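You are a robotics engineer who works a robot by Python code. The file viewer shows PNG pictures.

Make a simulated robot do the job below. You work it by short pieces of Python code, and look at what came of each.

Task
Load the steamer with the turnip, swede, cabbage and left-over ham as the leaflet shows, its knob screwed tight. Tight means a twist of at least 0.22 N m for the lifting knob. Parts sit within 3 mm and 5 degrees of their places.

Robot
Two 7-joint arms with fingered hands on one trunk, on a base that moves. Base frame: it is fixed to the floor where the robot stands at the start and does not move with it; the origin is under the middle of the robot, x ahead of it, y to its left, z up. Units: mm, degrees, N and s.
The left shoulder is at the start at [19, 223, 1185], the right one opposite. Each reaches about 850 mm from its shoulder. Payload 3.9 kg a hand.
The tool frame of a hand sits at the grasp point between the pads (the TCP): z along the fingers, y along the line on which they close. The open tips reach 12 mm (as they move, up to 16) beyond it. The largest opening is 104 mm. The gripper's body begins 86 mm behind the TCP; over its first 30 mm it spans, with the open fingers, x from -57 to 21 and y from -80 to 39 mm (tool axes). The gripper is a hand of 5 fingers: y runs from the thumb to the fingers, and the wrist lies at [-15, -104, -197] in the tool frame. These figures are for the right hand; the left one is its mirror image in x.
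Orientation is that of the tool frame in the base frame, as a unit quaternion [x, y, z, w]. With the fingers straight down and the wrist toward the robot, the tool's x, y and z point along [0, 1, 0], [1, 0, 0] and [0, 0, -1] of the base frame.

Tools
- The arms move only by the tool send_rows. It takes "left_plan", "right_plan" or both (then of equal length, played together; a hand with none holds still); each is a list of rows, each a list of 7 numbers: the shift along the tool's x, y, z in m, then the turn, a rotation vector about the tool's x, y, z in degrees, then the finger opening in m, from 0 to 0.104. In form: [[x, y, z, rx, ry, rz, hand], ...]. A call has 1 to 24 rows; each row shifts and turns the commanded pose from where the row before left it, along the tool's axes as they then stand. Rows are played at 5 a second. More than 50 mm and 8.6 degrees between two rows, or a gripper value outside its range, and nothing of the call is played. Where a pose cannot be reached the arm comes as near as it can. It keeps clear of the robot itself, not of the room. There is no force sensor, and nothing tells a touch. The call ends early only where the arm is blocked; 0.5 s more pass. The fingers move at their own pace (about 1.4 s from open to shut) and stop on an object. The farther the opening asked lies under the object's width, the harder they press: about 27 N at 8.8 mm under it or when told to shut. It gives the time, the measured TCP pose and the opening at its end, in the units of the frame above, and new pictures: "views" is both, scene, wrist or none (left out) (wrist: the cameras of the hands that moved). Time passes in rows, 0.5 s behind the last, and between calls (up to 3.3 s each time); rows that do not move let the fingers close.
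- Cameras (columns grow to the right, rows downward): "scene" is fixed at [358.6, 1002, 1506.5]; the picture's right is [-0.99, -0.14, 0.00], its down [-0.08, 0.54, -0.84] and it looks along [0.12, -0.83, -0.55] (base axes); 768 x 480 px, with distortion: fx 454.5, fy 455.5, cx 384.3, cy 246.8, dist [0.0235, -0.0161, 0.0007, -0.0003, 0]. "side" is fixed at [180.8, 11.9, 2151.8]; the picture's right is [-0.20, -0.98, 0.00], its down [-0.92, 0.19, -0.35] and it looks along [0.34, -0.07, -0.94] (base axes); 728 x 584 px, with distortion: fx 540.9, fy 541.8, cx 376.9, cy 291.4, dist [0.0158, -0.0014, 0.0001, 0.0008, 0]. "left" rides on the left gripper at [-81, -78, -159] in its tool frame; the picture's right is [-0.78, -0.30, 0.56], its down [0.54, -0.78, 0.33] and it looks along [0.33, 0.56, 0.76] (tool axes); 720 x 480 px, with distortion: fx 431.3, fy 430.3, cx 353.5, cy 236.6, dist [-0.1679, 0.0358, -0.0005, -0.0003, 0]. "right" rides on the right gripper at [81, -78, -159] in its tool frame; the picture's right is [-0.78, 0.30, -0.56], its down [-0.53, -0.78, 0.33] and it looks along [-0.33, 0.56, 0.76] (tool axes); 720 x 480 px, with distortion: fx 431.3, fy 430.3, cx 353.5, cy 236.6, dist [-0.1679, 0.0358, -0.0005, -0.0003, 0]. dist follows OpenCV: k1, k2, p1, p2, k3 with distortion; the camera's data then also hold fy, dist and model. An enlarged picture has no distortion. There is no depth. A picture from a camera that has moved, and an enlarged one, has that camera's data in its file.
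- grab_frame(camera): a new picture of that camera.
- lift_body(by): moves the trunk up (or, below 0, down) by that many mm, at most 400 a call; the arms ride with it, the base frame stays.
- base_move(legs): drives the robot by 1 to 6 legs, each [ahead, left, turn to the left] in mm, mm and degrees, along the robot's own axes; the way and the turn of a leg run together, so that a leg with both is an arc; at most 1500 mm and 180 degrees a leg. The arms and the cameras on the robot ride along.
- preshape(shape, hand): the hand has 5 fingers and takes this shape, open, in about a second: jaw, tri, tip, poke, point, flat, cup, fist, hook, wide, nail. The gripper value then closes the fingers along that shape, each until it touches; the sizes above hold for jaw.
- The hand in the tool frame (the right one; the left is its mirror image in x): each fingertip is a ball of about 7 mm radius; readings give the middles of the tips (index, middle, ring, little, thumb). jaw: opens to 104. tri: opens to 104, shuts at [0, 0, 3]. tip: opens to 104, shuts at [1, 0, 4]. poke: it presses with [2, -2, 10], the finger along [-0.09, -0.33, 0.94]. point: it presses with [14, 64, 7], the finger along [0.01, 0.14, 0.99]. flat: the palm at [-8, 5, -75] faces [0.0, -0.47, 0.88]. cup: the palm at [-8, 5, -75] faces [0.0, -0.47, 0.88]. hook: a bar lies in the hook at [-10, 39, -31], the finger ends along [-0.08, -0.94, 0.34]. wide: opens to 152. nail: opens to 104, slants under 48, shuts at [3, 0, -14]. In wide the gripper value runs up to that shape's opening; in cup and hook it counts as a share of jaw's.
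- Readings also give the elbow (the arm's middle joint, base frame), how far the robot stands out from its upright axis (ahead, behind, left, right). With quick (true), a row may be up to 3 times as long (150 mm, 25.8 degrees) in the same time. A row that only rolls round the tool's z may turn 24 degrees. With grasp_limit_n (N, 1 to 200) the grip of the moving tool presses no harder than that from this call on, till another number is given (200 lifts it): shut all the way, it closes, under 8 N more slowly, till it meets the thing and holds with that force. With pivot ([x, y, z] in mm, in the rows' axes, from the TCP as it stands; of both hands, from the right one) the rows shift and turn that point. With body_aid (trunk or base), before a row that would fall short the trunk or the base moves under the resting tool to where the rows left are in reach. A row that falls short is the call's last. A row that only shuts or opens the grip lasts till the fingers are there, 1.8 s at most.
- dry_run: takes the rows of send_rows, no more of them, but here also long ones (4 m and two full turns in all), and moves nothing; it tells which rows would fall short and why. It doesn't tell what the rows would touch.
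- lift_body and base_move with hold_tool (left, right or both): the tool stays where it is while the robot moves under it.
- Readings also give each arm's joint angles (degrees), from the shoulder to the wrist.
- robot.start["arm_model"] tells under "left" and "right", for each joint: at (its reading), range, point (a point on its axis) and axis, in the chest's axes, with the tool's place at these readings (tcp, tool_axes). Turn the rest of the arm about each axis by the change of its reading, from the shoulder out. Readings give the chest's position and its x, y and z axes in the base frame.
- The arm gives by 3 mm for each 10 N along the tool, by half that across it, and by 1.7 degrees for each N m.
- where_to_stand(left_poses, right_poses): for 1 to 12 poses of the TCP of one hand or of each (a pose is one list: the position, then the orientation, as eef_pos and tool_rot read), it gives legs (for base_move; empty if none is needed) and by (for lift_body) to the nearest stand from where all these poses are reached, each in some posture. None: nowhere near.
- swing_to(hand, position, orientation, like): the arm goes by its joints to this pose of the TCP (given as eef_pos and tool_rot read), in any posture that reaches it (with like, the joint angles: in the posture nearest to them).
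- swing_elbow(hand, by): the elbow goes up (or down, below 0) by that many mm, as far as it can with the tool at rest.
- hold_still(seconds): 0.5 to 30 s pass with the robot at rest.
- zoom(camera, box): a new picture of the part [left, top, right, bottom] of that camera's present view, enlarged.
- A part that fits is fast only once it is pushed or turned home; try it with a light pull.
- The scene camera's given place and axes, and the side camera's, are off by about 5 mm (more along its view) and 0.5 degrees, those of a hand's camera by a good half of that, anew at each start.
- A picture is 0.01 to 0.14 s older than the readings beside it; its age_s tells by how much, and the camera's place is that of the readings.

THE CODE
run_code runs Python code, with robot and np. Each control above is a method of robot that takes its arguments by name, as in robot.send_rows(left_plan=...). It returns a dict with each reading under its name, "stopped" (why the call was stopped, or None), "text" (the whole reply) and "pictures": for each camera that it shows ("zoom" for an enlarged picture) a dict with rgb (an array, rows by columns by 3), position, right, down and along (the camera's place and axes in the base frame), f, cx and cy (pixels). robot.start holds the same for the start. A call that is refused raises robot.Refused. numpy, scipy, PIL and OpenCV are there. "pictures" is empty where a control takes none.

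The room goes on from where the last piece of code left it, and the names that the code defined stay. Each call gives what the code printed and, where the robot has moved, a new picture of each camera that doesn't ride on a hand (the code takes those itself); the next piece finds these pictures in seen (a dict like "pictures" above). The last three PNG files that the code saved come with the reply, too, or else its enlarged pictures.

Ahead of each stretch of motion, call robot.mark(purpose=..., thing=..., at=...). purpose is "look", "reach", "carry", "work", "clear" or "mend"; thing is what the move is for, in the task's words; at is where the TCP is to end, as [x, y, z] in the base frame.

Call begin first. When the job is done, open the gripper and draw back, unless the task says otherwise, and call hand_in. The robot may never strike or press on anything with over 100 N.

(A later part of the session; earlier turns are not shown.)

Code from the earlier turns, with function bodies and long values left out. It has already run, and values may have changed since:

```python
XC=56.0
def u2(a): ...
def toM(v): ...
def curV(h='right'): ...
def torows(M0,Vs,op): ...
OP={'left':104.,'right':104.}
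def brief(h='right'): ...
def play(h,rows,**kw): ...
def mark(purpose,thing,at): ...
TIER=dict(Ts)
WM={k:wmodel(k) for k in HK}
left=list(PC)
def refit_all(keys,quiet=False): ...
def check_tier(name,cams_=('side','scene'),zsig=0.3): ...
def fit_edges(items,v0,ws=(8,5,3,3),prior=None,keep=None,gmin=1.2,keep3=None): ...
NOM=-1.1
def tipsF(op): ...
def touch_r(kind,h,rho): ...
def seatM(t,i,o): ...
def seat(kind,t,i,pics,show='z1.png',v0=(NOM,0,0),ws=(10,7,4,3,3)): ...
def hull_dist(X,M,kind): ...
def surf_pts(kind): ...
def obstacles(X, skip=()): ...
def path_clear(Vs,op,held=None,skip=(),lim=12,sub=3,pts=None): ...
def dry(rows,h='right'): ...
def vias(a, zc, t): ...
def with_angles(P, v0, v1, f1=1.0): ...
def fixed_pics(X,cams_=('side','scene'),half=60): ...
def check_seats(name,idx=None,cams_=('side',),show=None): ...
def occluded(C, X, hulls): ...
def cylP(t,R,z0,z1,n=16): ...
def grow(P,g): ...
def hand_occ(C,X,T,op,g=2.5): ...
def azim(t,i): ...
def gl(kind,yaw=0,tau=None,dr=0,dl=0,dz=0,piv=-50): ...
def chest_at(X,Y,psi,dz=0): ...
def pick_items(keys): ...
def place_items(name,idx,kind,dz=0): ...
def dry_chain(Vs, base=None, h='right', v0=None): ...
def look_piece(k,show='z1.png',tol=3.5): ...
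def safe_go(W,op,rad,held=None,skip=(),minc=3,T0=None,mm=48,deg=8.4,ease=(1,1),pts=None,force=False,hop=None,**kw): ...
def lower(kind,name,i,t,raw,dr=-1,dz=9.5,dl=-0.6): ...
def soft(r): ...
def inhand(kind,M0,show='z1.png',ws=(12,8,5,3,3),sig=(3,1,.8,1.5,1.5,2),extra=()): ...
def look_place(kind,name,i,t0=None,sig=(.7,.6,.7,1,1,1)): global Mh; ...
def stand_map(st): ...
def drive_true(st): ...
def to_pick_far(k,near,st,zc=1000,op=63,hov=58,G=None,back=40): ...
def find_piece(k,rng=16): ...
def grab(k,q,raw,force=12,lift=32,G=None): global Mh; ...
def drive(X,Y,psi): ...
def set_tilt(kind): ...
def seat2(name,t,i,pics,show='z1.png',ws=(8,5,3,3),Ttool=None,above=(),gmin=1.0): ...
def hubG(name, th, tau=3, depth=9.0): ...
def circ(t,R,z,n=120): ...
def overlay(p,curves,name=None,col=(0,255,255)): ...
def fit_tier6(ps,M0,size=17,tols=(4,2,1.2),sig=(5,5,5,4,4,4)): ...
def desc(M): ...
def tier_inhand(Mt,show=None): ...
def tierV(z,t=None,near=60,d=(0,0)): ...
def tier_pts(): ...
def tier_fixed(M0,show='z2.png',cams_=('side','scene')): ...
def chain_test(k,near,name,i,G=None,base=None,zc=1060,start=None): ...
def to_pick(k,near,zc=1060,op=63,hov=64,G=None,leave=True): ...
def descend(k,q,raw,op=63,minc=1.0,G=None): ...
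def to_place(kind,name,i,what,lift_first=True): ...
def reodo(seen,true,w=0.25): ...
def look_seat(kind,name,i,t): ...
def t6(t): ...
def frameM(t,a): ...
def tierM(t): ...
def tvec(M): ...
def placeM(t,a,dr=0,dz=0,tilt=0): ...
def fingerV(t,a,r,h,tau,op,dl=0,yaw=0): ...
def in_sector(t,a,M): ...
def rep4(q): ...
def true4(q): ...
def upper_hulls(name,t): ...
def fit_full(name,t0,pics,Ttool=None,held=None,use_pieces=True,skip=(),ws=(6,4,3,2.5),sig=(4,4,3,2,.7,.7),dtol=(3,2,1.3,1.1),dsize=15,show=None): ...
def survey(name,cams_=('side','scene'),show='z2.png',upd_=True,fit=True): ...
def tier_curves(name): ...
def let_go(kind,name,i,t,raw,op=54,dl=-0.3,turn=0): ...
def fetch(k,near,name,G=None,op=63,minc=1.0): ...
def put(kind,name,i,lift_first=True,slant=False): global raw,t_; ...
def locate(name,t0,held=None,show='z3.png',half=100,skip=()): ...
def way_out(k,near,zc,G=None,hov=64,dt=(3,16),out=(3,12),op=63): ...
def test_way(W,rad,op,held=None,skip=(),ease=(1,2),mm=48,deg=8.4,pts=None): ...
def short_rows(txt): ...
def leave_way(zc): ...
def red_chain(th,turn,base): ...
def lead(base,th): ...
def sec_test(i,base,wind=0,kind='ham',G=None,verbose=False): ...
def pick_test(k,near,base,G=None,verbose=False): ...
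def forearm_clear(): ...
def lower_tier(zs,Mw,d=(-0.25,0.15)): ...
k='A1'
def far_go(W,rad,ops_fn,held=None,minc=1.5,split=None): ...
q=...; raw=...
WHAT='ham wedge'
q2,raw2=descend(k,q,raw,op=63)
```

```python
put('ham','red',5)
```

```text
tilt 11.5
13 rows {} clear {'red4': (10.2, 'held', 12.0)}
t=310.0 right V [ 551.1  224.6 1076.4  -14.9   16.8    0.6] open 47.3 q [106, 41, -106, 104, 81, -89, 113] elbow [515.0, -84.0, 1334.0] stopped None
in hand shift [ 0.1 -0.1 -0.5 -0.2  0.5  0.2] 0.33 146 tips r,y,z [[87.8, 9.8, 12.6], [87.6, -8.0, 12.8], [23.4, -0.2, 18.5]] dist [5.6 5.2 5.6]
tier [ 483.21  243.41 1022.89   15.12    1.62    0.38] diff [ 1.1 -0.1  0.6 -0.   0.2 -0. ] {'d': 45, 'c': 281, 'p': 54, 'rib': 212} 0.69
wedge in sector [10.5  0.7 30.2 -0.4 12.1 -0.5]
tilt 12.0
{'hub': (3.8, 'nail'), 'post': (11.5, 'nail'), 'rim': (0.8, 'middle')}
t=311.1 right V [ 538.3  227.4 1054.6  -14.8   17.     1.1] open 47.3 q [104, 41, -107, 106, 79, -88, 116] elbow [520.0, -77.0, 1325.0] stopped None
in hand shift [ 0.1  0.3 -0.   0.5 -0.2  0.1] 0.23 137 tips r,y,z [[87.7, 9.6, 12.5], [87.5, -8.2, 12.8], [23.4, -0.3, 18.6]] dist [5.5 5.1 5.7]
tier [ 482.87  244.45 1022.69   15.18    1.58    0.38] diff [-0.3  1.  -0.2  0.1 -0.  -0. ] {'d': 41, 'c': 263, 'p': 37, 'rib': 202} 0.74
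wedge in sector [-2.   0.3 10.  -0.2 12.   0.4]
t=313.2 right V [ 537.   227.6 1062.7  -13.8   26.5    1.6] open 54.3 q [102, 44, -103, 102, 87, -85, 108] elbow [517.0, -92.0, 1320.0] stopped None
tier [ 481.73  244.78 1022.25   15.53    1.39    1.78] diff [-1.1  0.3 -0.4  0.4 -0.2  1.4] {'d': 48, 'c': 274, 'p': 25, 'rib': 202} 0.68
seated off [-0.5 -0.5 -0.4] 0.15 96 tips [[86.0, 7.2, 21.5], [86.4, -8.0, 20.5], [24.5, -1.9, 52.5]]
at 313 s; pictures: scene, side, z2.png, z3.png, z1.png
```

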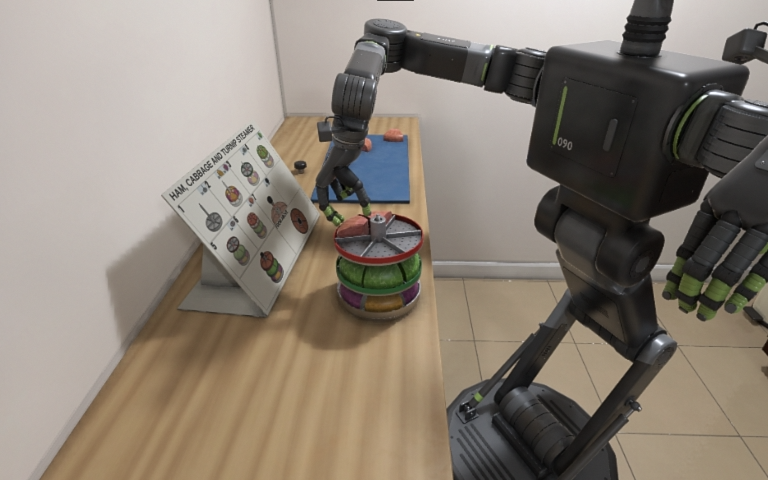

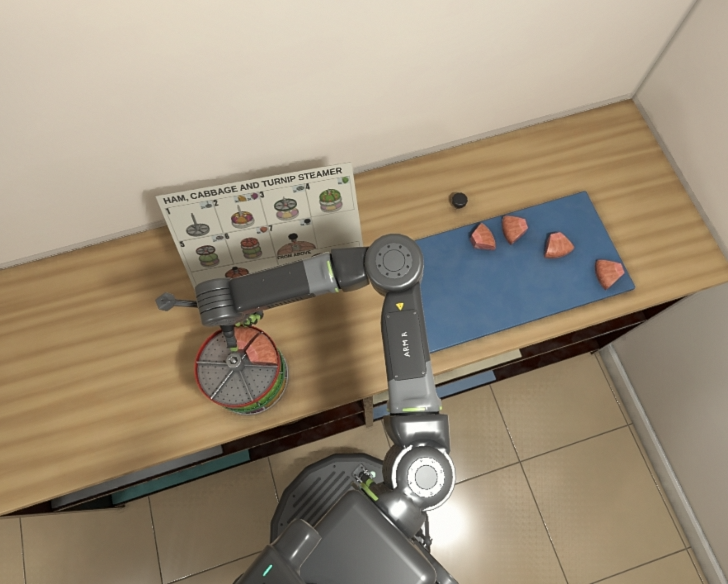

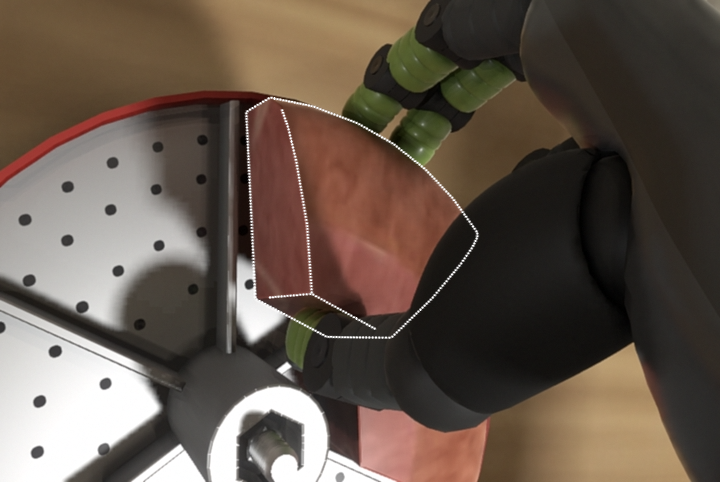

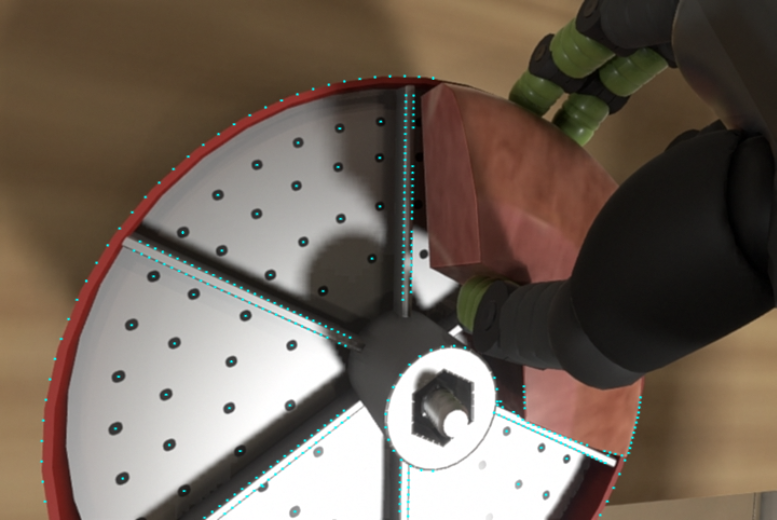

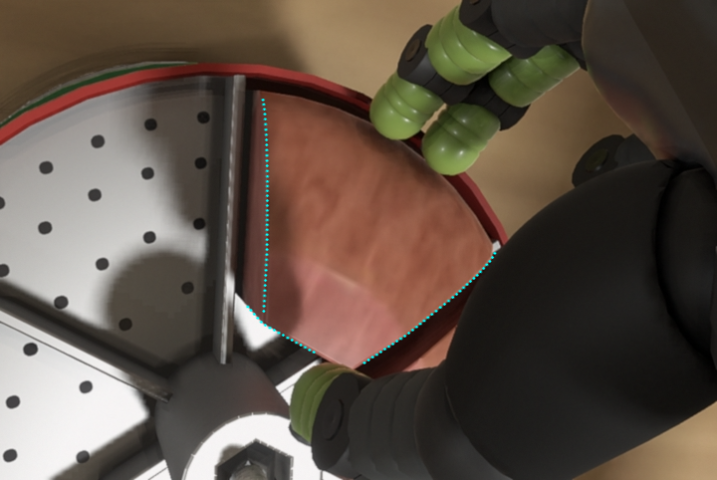

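```python
fetch('C3',-78,'red')
```

```text
17 rows {} clear {}
t=317.7 right V [ 717.8 -372.4  975.4  -77.3    5.3    0.2] open 62.2 q [101, 92, -117, 68, 63, -76, 97] elbow [390.0, -324.0, 1260.0] stopped None
red off the post [-0.5  0.3] z 1022.5 yaw -0.12 tilt [1.29 1.83] {'d': 104, 'c': 859, 'p': 0, 'rib': 568} 0.32
red 4 off [ 0.7 -0.2  2. ] middle 0.7 worst corner 2.1 against the base 1.9 0.15 119
red 5 off [-0.5 -0.3 -0.4] middle 0.6 worst corner 0.9 against the base 2.1 0.22 144
C3 seen [ 719.86 -375.37  895.46  -77.63] diff [ 2.08  0.23 -0.06 -0.04] 0.22 171
4 rows {} clear {'C3': (3.1, 'index', 2.3), 'C4': (5.7, 'middle', 3.0)}
t=318.9 right V [ 717.1 -374.7  913.   -77.7    4.8   -0.3] open 62.2 q [91, 86, -123, 62, 70, -64, 102] elbow [416.0, -305.0, 1259.0] stopped None
C3 seen [ 718.02 -376.96  893.42  -77.46] diff [-1.84 -1.59 -2.04  0.17] 0.39 130
hand off [ 0.1 -0.1  1.7 -0.4 -0.1 -0.1]
shut on 48.0
t=321.5 right V [ 715.2 -376.4  944.1  -77.3    4.9   -0.3] open 47.5 q [94, 90, -118, 65, 66, -70, 99] elbow [401.0, -318.0, 1261.0] stopped None
in hand shift [-0.3  0.5  0.5  0.7  1.1 -0. ] 0.28 144 tips r,y,z [[87.9, 7.4, 10.9], [87.4, -8.8, 10.2], [23.1, 0.4, 16.4]] dist [5.4 5.1 6. ]
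at 322 s; pictures: scene, side, z3.png, z1.png, z2.png
```

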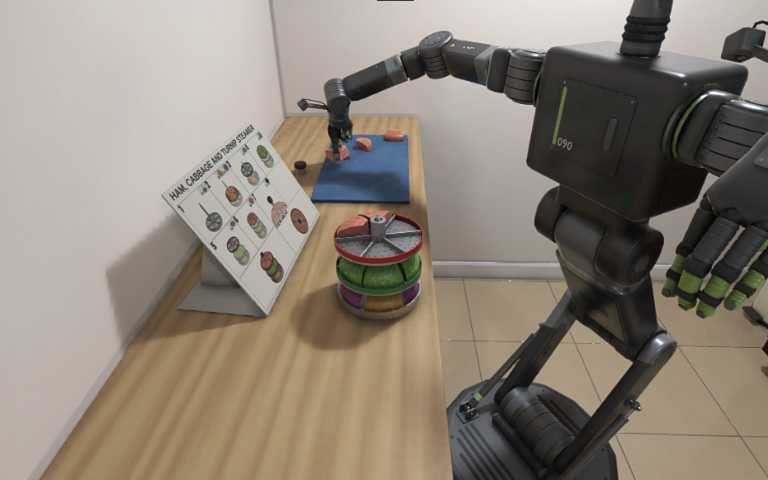

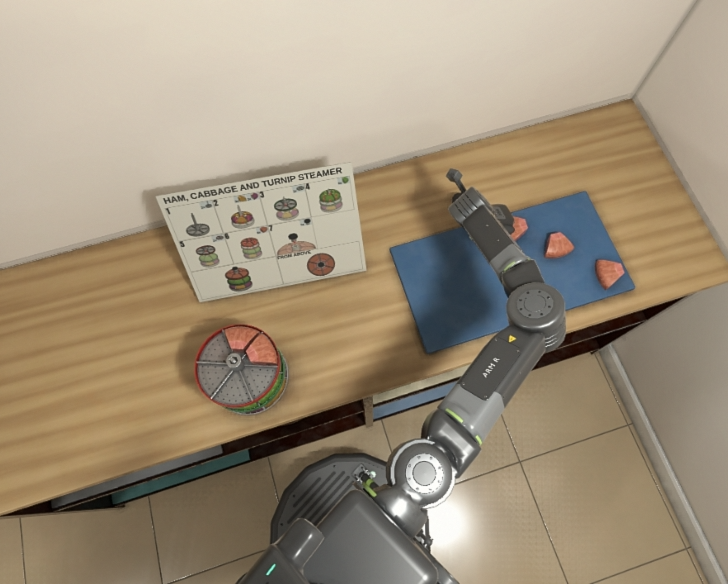

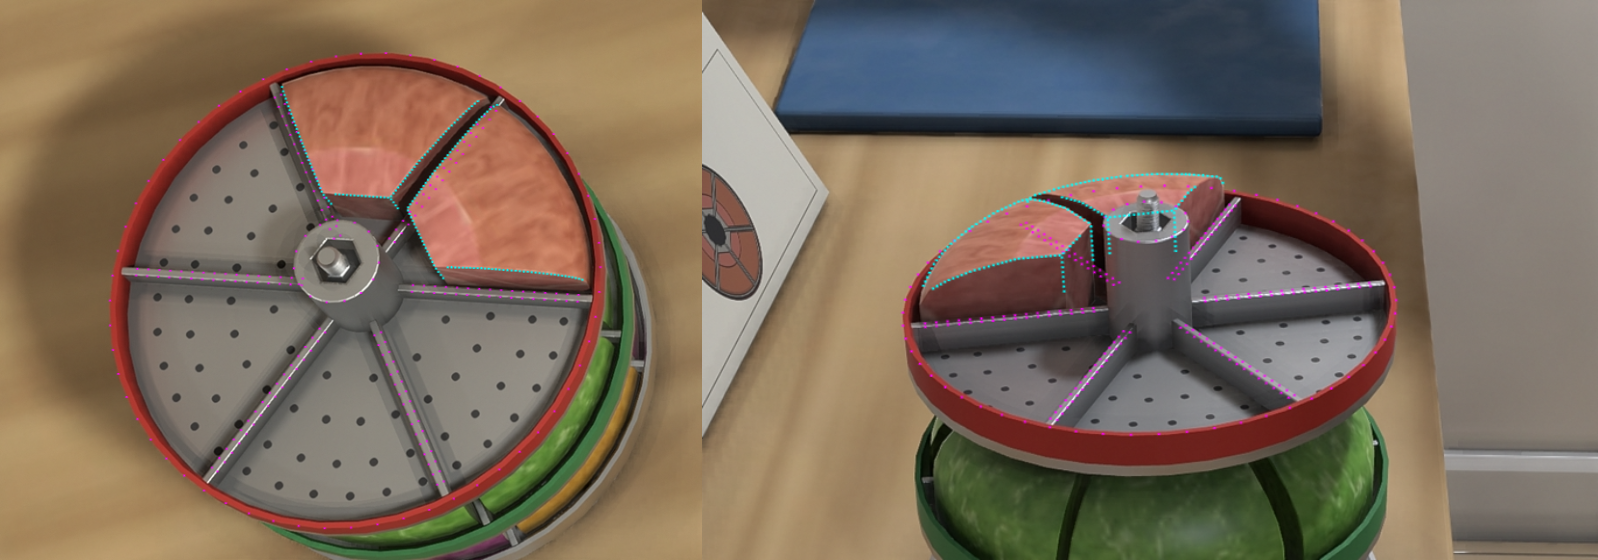

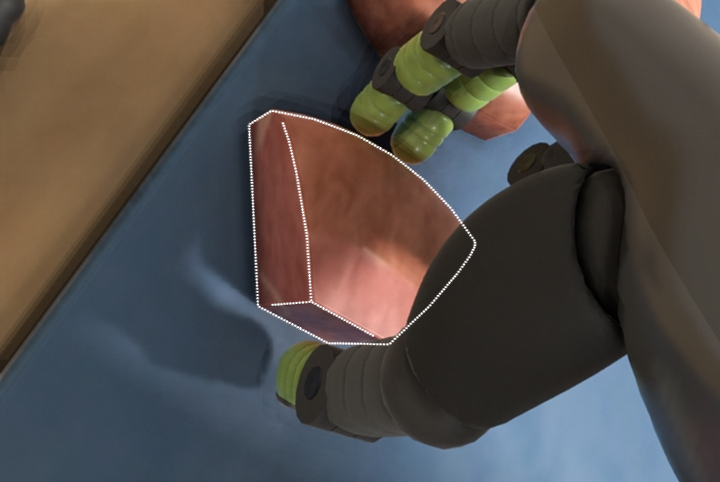

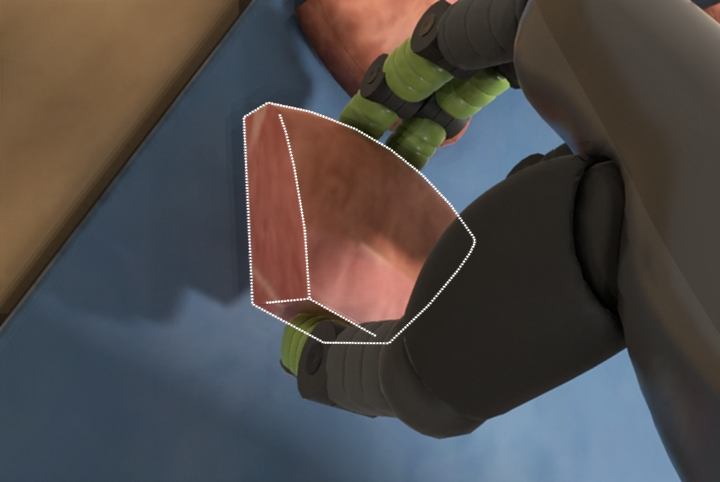

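```python
put('ham','red',0)
```

```text
tilt 12.1
19 rows {} clear {'red5': (10.4, 'held', 18.0)}
t=326.5 right V [ 533.4  289.5 1077.2   45.8   16.3    1.7] open 47.9 q [101, 38, -99, 98, 83, -72, 52] elbow [518.0, -59.0, 1314.0] stopped None
in hand shift [-0.4 -0.1  0.6  0.7  0.3  0.3] 0.38 151 tips r,y,z [[86.2, 7.7, 11.0], [87.7, -8.7, 9.9], [23.9, -0.6, 15.6]] dist [3.8 5.3 5.1]
tier [ 482.44  243.59 1022.61   15.54    1.45    1.83] diff [-0.2 -0.   0.1  0.   0.2 -0. ] {'d': 45, 'c': 284, 'p': 117, 'rib': 206} 0.35
wedge in sector [ 7.2 -3.1 34.3  0.  12.5  0.6]
tilt 12.4
{'hub': (3.5, 'nail'), 'post': (10.8, 'nail'), 'rim': (-0.2, 'middle')}
t=327.6 right V [ 525.4  285.8 1051.8   45.9   16.     1.2] open 47.9 q [99, 38, -101, 101, 79, -69, 55] elbow [523.0, -65.0, 1307.0] stopped None
in hand shift [-0.1 -0.   0.1 -0.5 -0.1 -0.3] 0.5 150 tips r,y,z [[86.3, 7.8, 10.9], [87.8, -8.6, 9.6], [24.1, -0.8, 15.5]] dist [3.9 5.5 5. ]
tier [ 482.17  243.96 1023.05   15.46    1.37    1.87] diff [-0.3  0.4  0.4 -0.1 -0.1  0. ] {'d': 39, 'c': 253, 'p': 97, 'rib': 184} 0.32
wedge in sector [-0.1 -0.9  9.1 -0.3 12.  -0.2]
t=329.6 right V [ 521.3  283.9 1062.4   46.7   26.3    2. ] open 53.8 q [99, 34, -100, 91, 90, -77, 47] elbow [519.0, -38.0, 1307.0] stopped None
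tier [ 482.23  242.67 1021.62   15.74    0.47    2.13] diff [ 0.1 -1.3 -1.4  0.3 -0.9  0.3] {'d': 47, 'c': 291, 'p': 93, 'rib': 216} 0.37
seated off [ 1.6 -2.2 -1.5] 0.37 109 tips [[85.4, 8.3, 21.9], [85.6, -9.7, 22.0], [24.6, -1.2, 54.1]]
at 330 s; pictures: scene, side, z2.png, z3.png, z1.png
```

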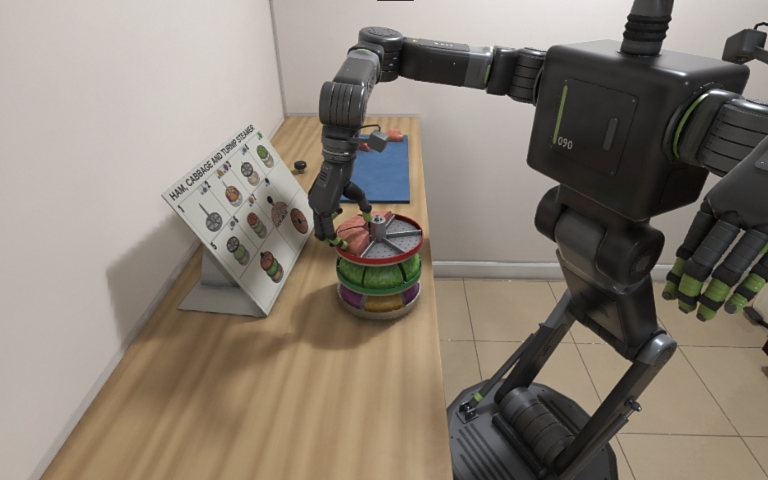

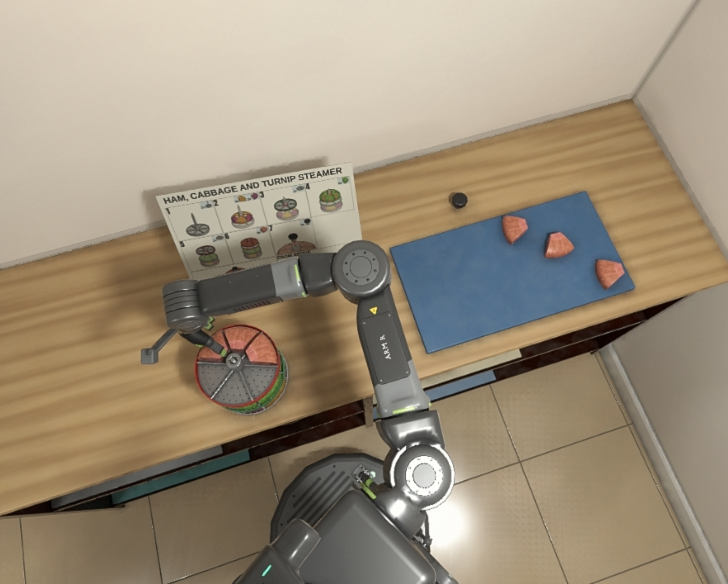

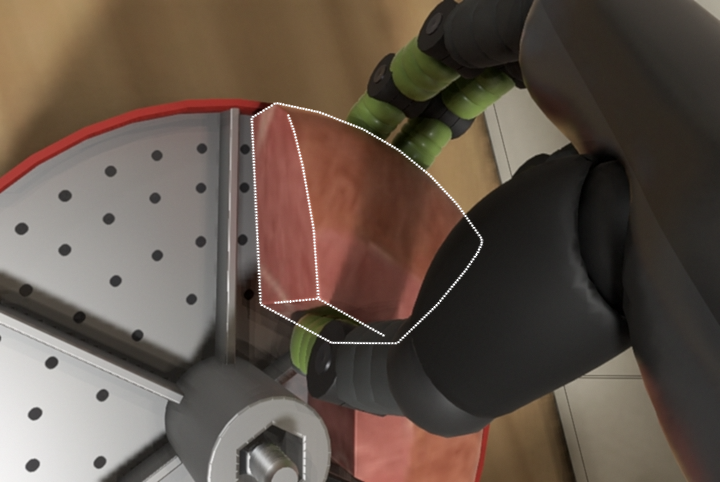

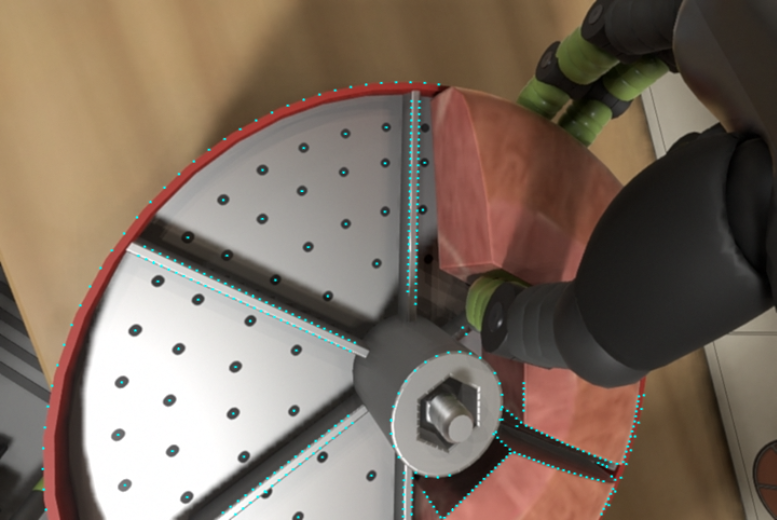

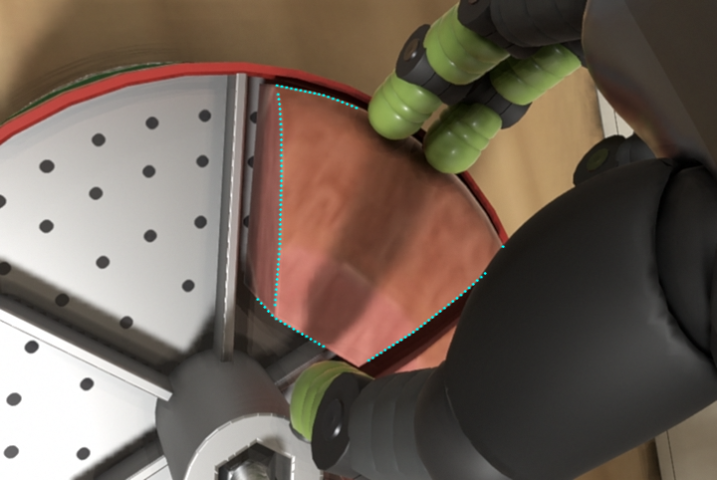

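```python
survey('red',show='z3.png')
P=WM['ham']+[XC+NOM,0,0]; nrm=np.array([np.sin(np.radians(30)),-np.cos(np.radians(30)),0]); print('side face to rib centre line',(P@nrm).min().round(2),'outer r',np.linalg.norm(P[:,:2],axis=1).max().round(1))
```

```text
red off the post [-0.5  0.3] z 1022.3 yaw 0.07 tilt [0.53 2.02] {'d': 79, 'c': 750, 'p': 0, 'rib': 500} 0.3
red 0 off [ 1.7 -2.  -1.4] middle 2.6 worst corner 3.6 against the base 2.9 0.29 126
red 4 off [ 0.5 -0.1  1.9] middle 0.5 worst corner 1.8 against the base 1.1 0.1 108
red 5 off [-0.5 -0.3 -0.5] middle 0.6 worst corner 1.0 against the base 2.1 0.19 129
side face to rib centre line 3.44 outer r 82.0
at 330 s; pictures: z3.png
```

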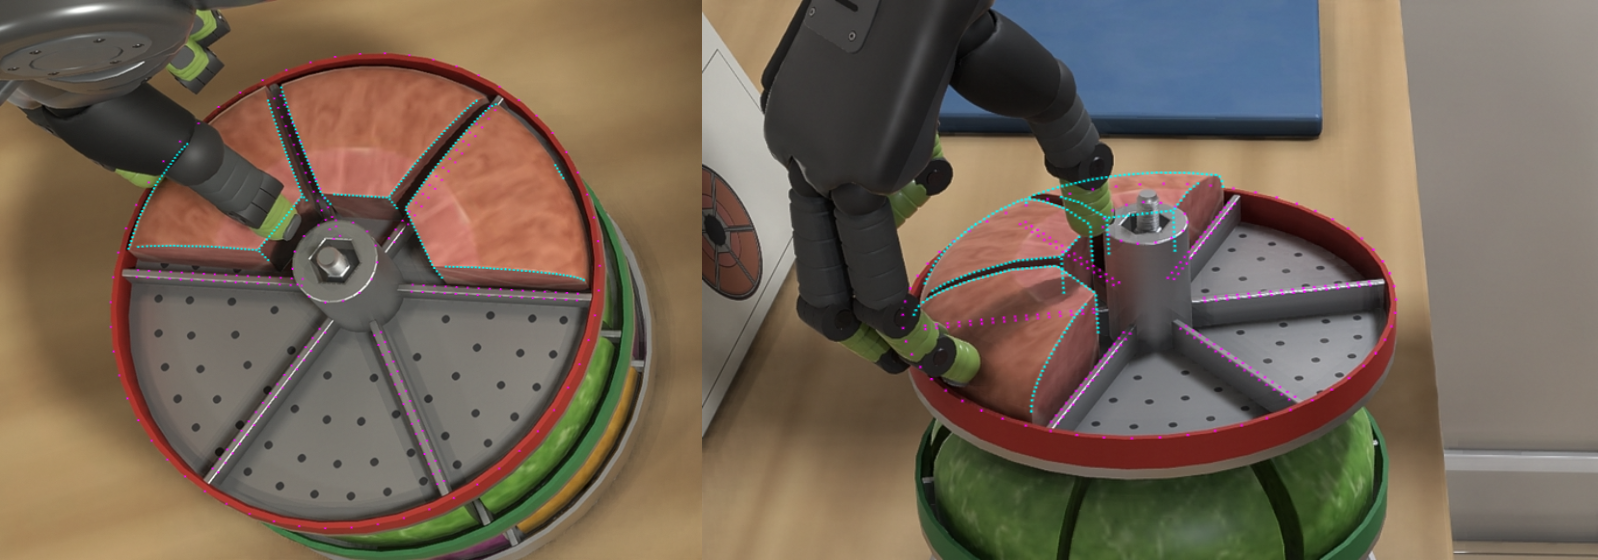

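```python
a=azim(rep4(TIER['red']),0); c=curV(); d=-2.0*u2(a)+1.3*u2(a+90)
mark('carry',WHAT,c+np.r_[d,0,0,0])
play('right',torows(toM(c),[c+np.r_[d*.5,0,0,0],c+np.r_[d,0,0,0]],OP['right'])); brief()
survey('red',show='z3.png')
```

```text
t=330.5 right V [ 520.1  283.9 1063.4   46.5   26.3    1.9] open 53.7 q [99, 34, -100, 92, 90, -76, 47] elbow [521.0, -43.0, 1308.0] stopped None
red off the post [-0.5  0.3] z 1022.3 yaw 0.11 tilt [0.5  2.02] {'d': 79, 'c': 753, 'p': 0, 'rib': 503} 0.31
red 0 off [-0.1 -1.7 -0.8] middle 1.7 worst corner 2.1 against the base 1.9 0.37 126
red 4 off [ 0.5 -0.1  1.9] middle 0.6 worst corner 1.8 against the base 1.1 0.13 110
red 5 off [-0.5 -0.3 -0.5] middle 0.6 worst corner 1.0 against the base 2.0 0.19 132
at 331 s; pictures: scene, side, z3.png
```

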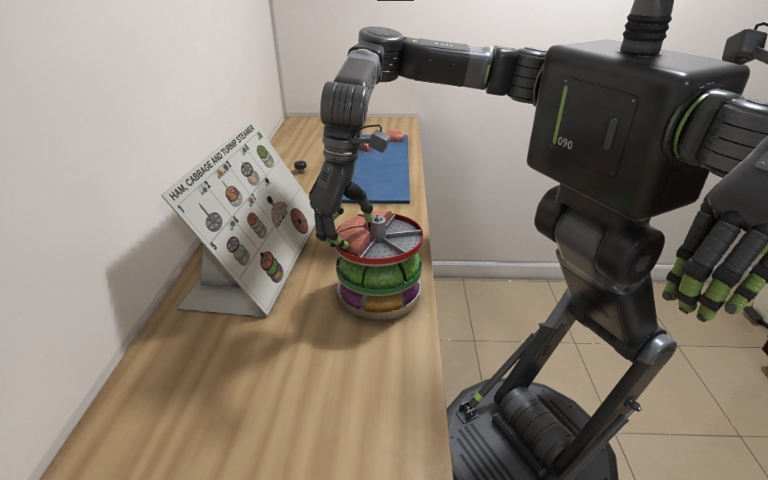

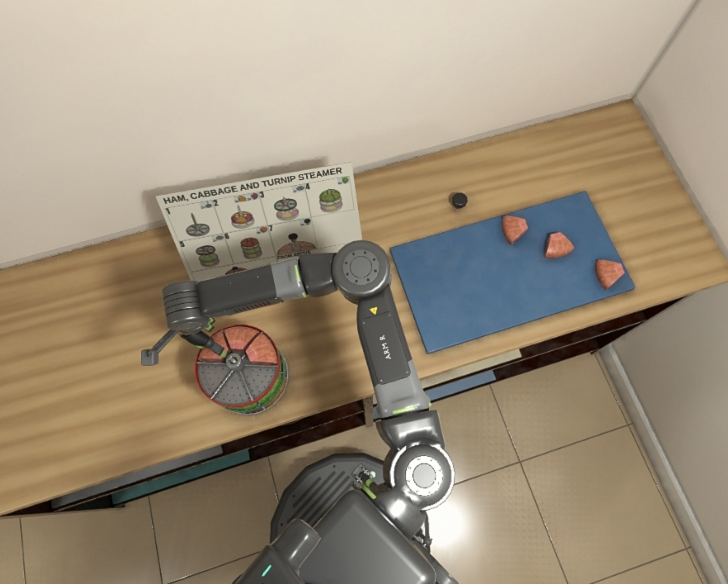

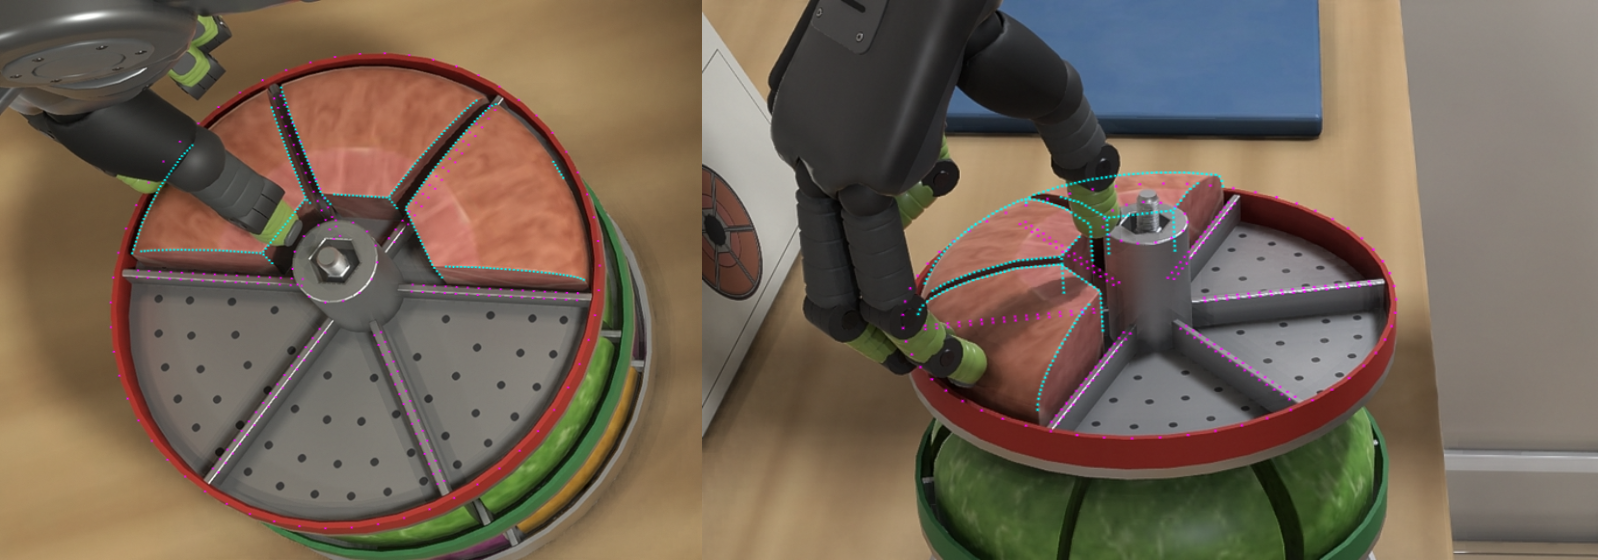

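```python
refit_all(left)
for st in [(88,-100,45),(92,-140,45),(95,-150,45),(95,-160,45),(97,-170,45),(95,-160,50),(97,-180,50),(100,-190,50),(97,-170,40),(100,-200,55),(97,-180,55),(95,-160,55),(100,-210,60),(97,-180,60),(95,-150,35)]:
    print(st,'s1',sec_test(1,st),'s2',sec_test(2,st),'s3',sec_test(3,st),[(k,pick_test(k,n,st)) for k,n in [('B5',183),('A6',90),('C4',90)]])
```

```text
(88, -100, 45) s1 [] s2 [] s3 [] [('B5', [4, 5, 6]), ('A6', []), ('C4', [])]
(92, -140, 45) s1 [] s2 [] s3 [] [('B5', [4, 5, 6]), ('A6', []), ('C4', [])]
(95, -150, 45) s1 [8] s2 [] s3 [] [('B5', [5, 6]), ('A6', []), ('C4', [])]
(95, -160, 45) s1 [7, 8] s2 [] s3 [] [('B5', [5]), ('A6', []), ('C4', [])]
(97, -170, 45) s1 [7, 8] s2 [] s3 [] [('B5', []), ('A6', []), ('C4', [])]
(95, -160, 50) s1 [] s2 [] s3 [] [('B5', [5, 6]), ('A6', []), ('C4', [])]
(97, -180, 50) s1 [7, 8] s2 [] s3 [] [('B5', []), ('A6', []), ('C4', [])]
(100, -190, 50) s1 [7, 8] s2 [] s3 [] [('B5', []), ('A6', []), ('C4', [])]
(97, -170, 40) s1 [4, 5, 6, 7, 8] s2 [4, 6, 8] s3 [] [('B5', []), ('A6', []), ('C4', [])]
(100, -200, 55) s1 [7, 8] s2 [] s3 [] [('B5', []), ('A6', []), ('C4', [])]
(97, -180, 55) s1 [] s2 [] s3 [] [('B5', [5]), ('A6', []), ('C4', [])]
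(95, -160, 55) s1 [] s2 [] s3 [] [('B5', [4, 5, 6]), ('A6', []), ('C4', [])]
(100, -210, 60) s1 [8] s2 [] s3 [] [('B5', []), ('A6', []), ('C4', [])]
(97, -180, 60) s1 [] s2 [] s3 [] [('B5', [5, 6]), ('A6', []), ('C4', [])]
(95, -150, 35) s1 [4, 5, 6, 7, 8] s2 [4, 5, 6, 7, 8] s3 [] [('B5', [5, 6]), ('A6', []), ('C4', [])]
at 331 s; pictures: scene, side, 1481_zoom.png, 1483_zoom.png, 1485_zoom.png
```

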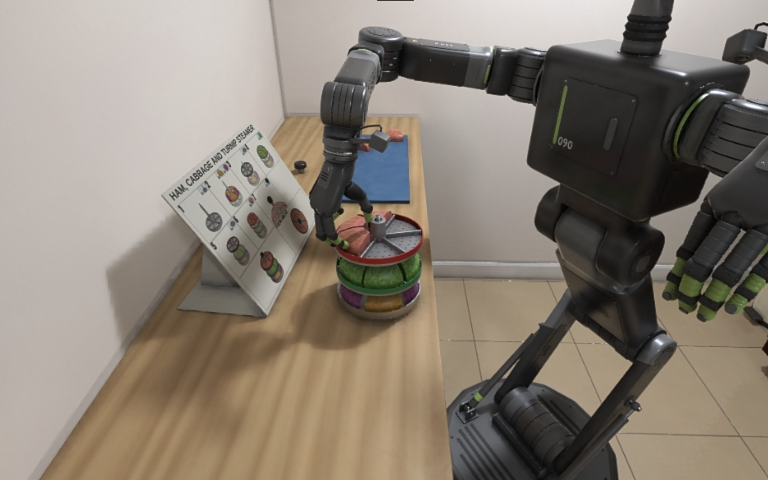

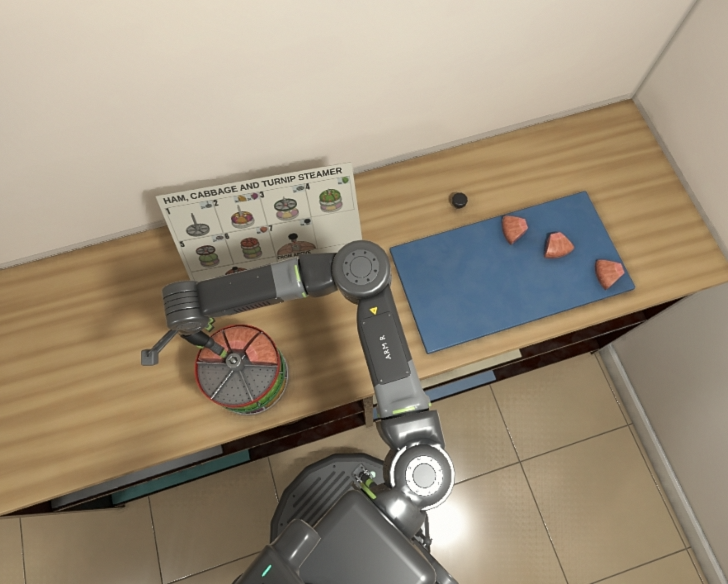

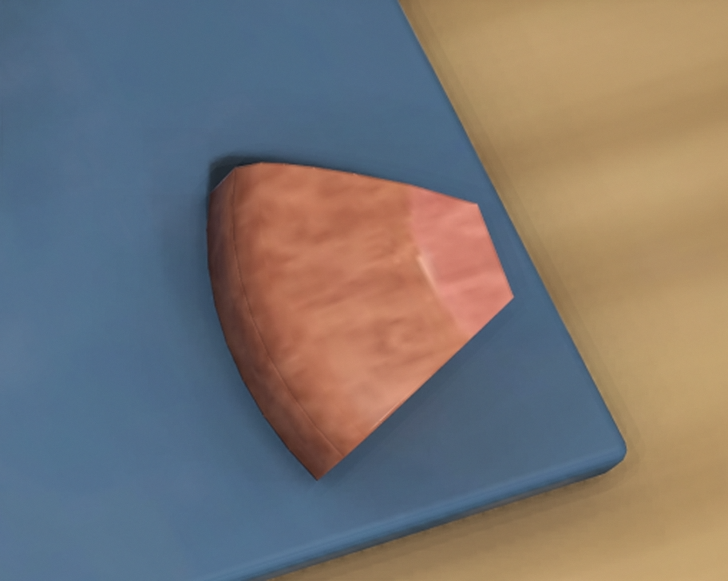

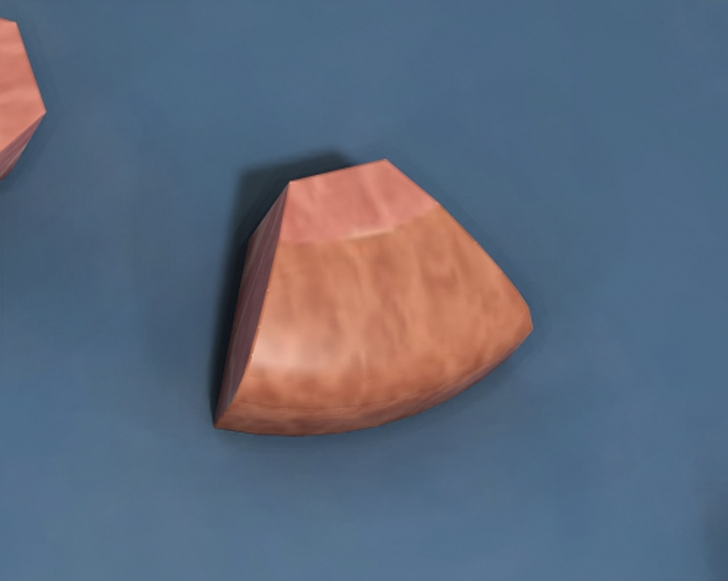

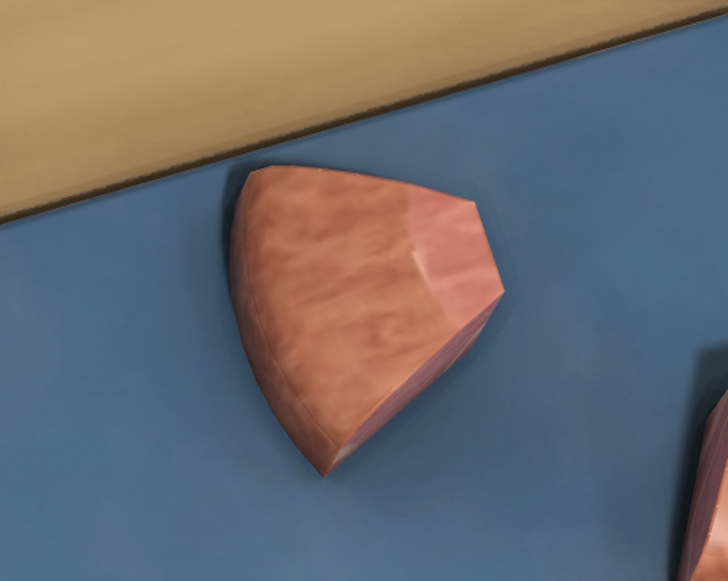

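```python
to_pick_far('B5',183,(100,-192,50),zc=1105,op=63,hov=58)
survey('red',show='z3.png')
q,raw=find_piece('B5')
```

```text
17 rows {} clear {}
t=335.1 right V [ 518.1 -344.3 1003.5  168.     4.7   -0.2] open 62.6 q [87, 108, -100, 81, 104, -108, -159] elbow [313.0, -369.0, 1271.0] stopped None
base [99.7, -193.0, 50.2] None t 337.9
2 rows {} clear {}
t=339.0 right V [ 662.  -556.5  972.2  183.1    5.3    0.1] open 62.6 q [85, 109, -105, 76, 103, -102, -167] elbow [464.0, -598.0, 1273.0] stopped None
red off the post [-0.6  0.2] z 1022.4 yaw 0.04 tilt [0.54 2.07] {'d': 79, 'c': 789, 'p': 0, 'rib': 501} 0.31
red 0 off [-0.9 -1.6 -0.1] middle 1.9 worst corner 1.9 against the base 2.1 0.33 160
red 4 off [ 0.5 -0.1  1.8] middle 0.6 worst corner 1.8 against the base 1.2 0.17 124
red 5 off [-0.5 -0.3 -0.5] middle 0.6 worst corner 1.0 against the base 2.1 0.2 140
B5 seen [ 661.08 -556.13  896.05  183.12] diff [ 0.02 -1.07  0.54  0.07] 0.32 154
from map [ 0.  -1.1  0.5  0.1]
at 339 s; pictures: scene, side, z3.png, z1.png
```

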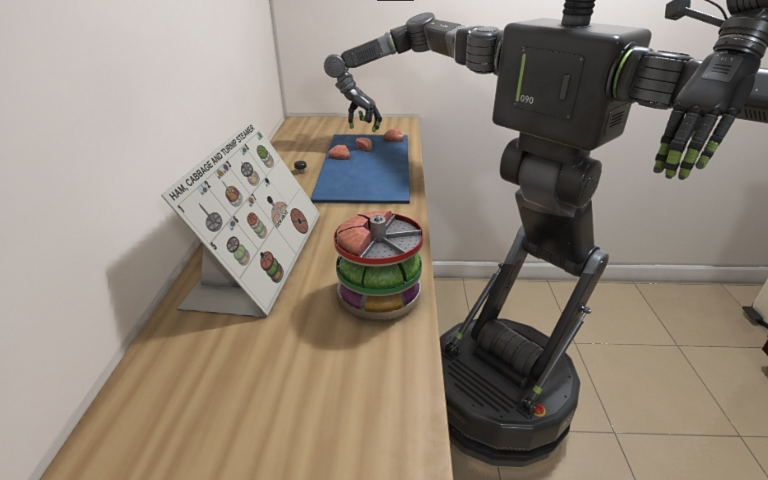

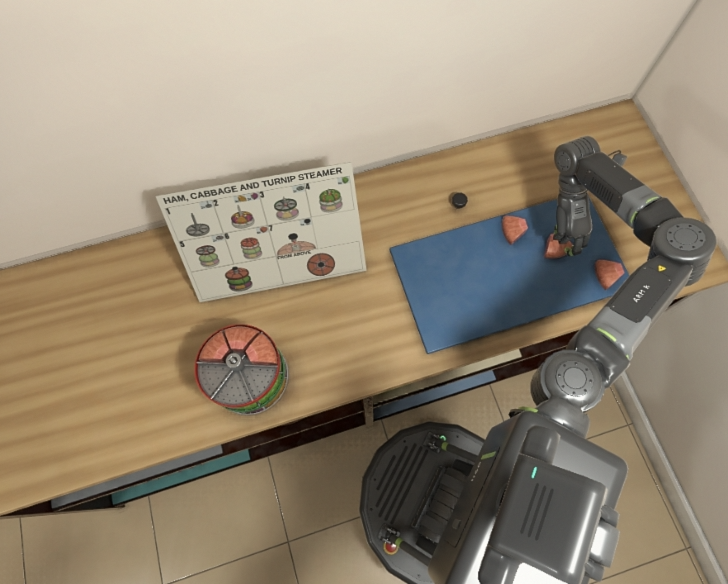

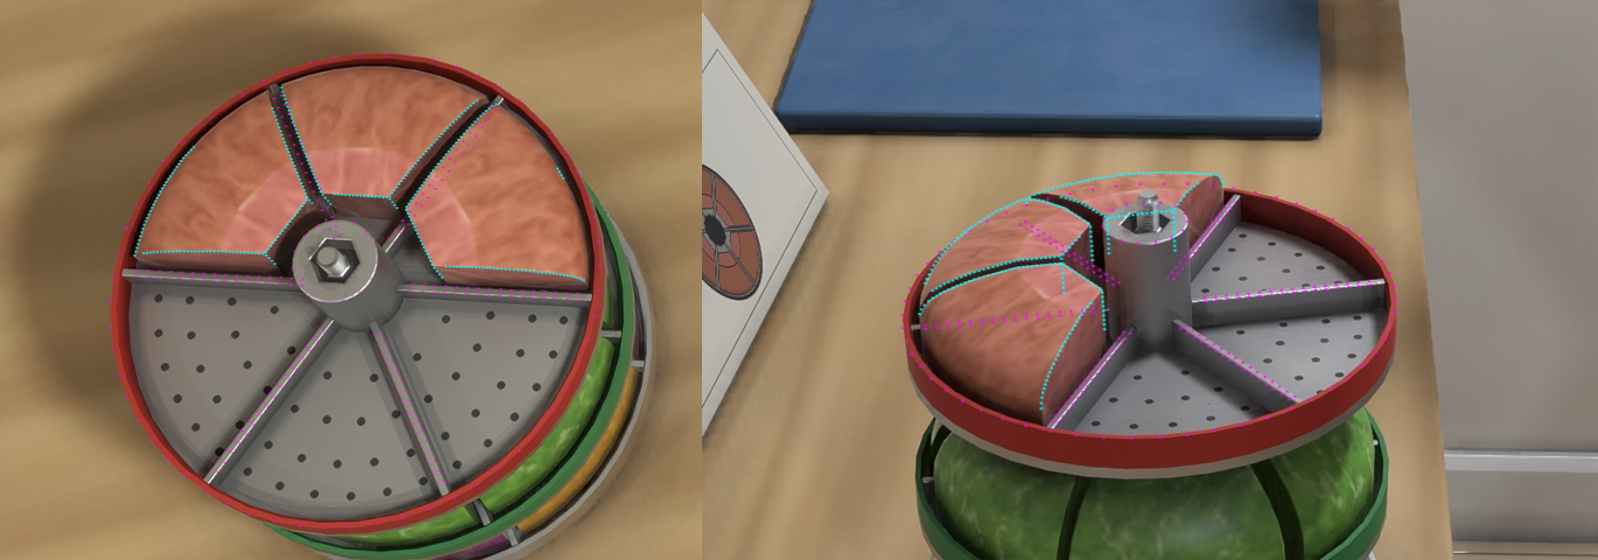

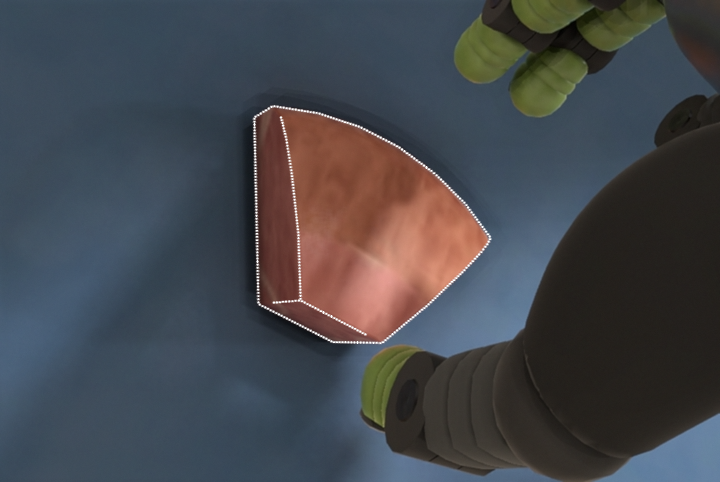

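```python
q2,raw2=descend('B5',q,raw,op=63); grab('B5',q2,raw2)
```

```text
4 rows {} clear {'B5': (2.9, 'index', 3.0)}
t=340.3 right V [ 660.3 -555.9  911.6  183.1    4.7   -0. ] open 62.6 q [84, 104, -117, 72, 109, -91, -170] elbow [490.0, -582.0, 1268.0] stopped None
B5 seen [ 660.42 -555.76  895.12  182.91] diff [-0.66  0.37 -0.94 -0.21] 0.43 94
hand off [-0.2  0.7  0.1  0.1 -0.2  0.2]
shut on 49.0
t=343.0 right V [ 660.  -555.5  944.6  183.1    4.8   -0.1] open 48.5 q [85, 107, -110, 74, 105, -98, -168] elbow [473.0, -586.0, 1270.0] stopped None
in hand shift [0.8 0.1 0.2 0.7 0.6 0.5] 0.25 142 tips r,y,z [[87.6, 8.2, 11.5], [88.2, -8.8, 12.3], [23.3, -0.2, 16.2]] dist [5.2 5.9 5.8]
at 343 s; pictures: scene, side, z1.png, z2.png
```

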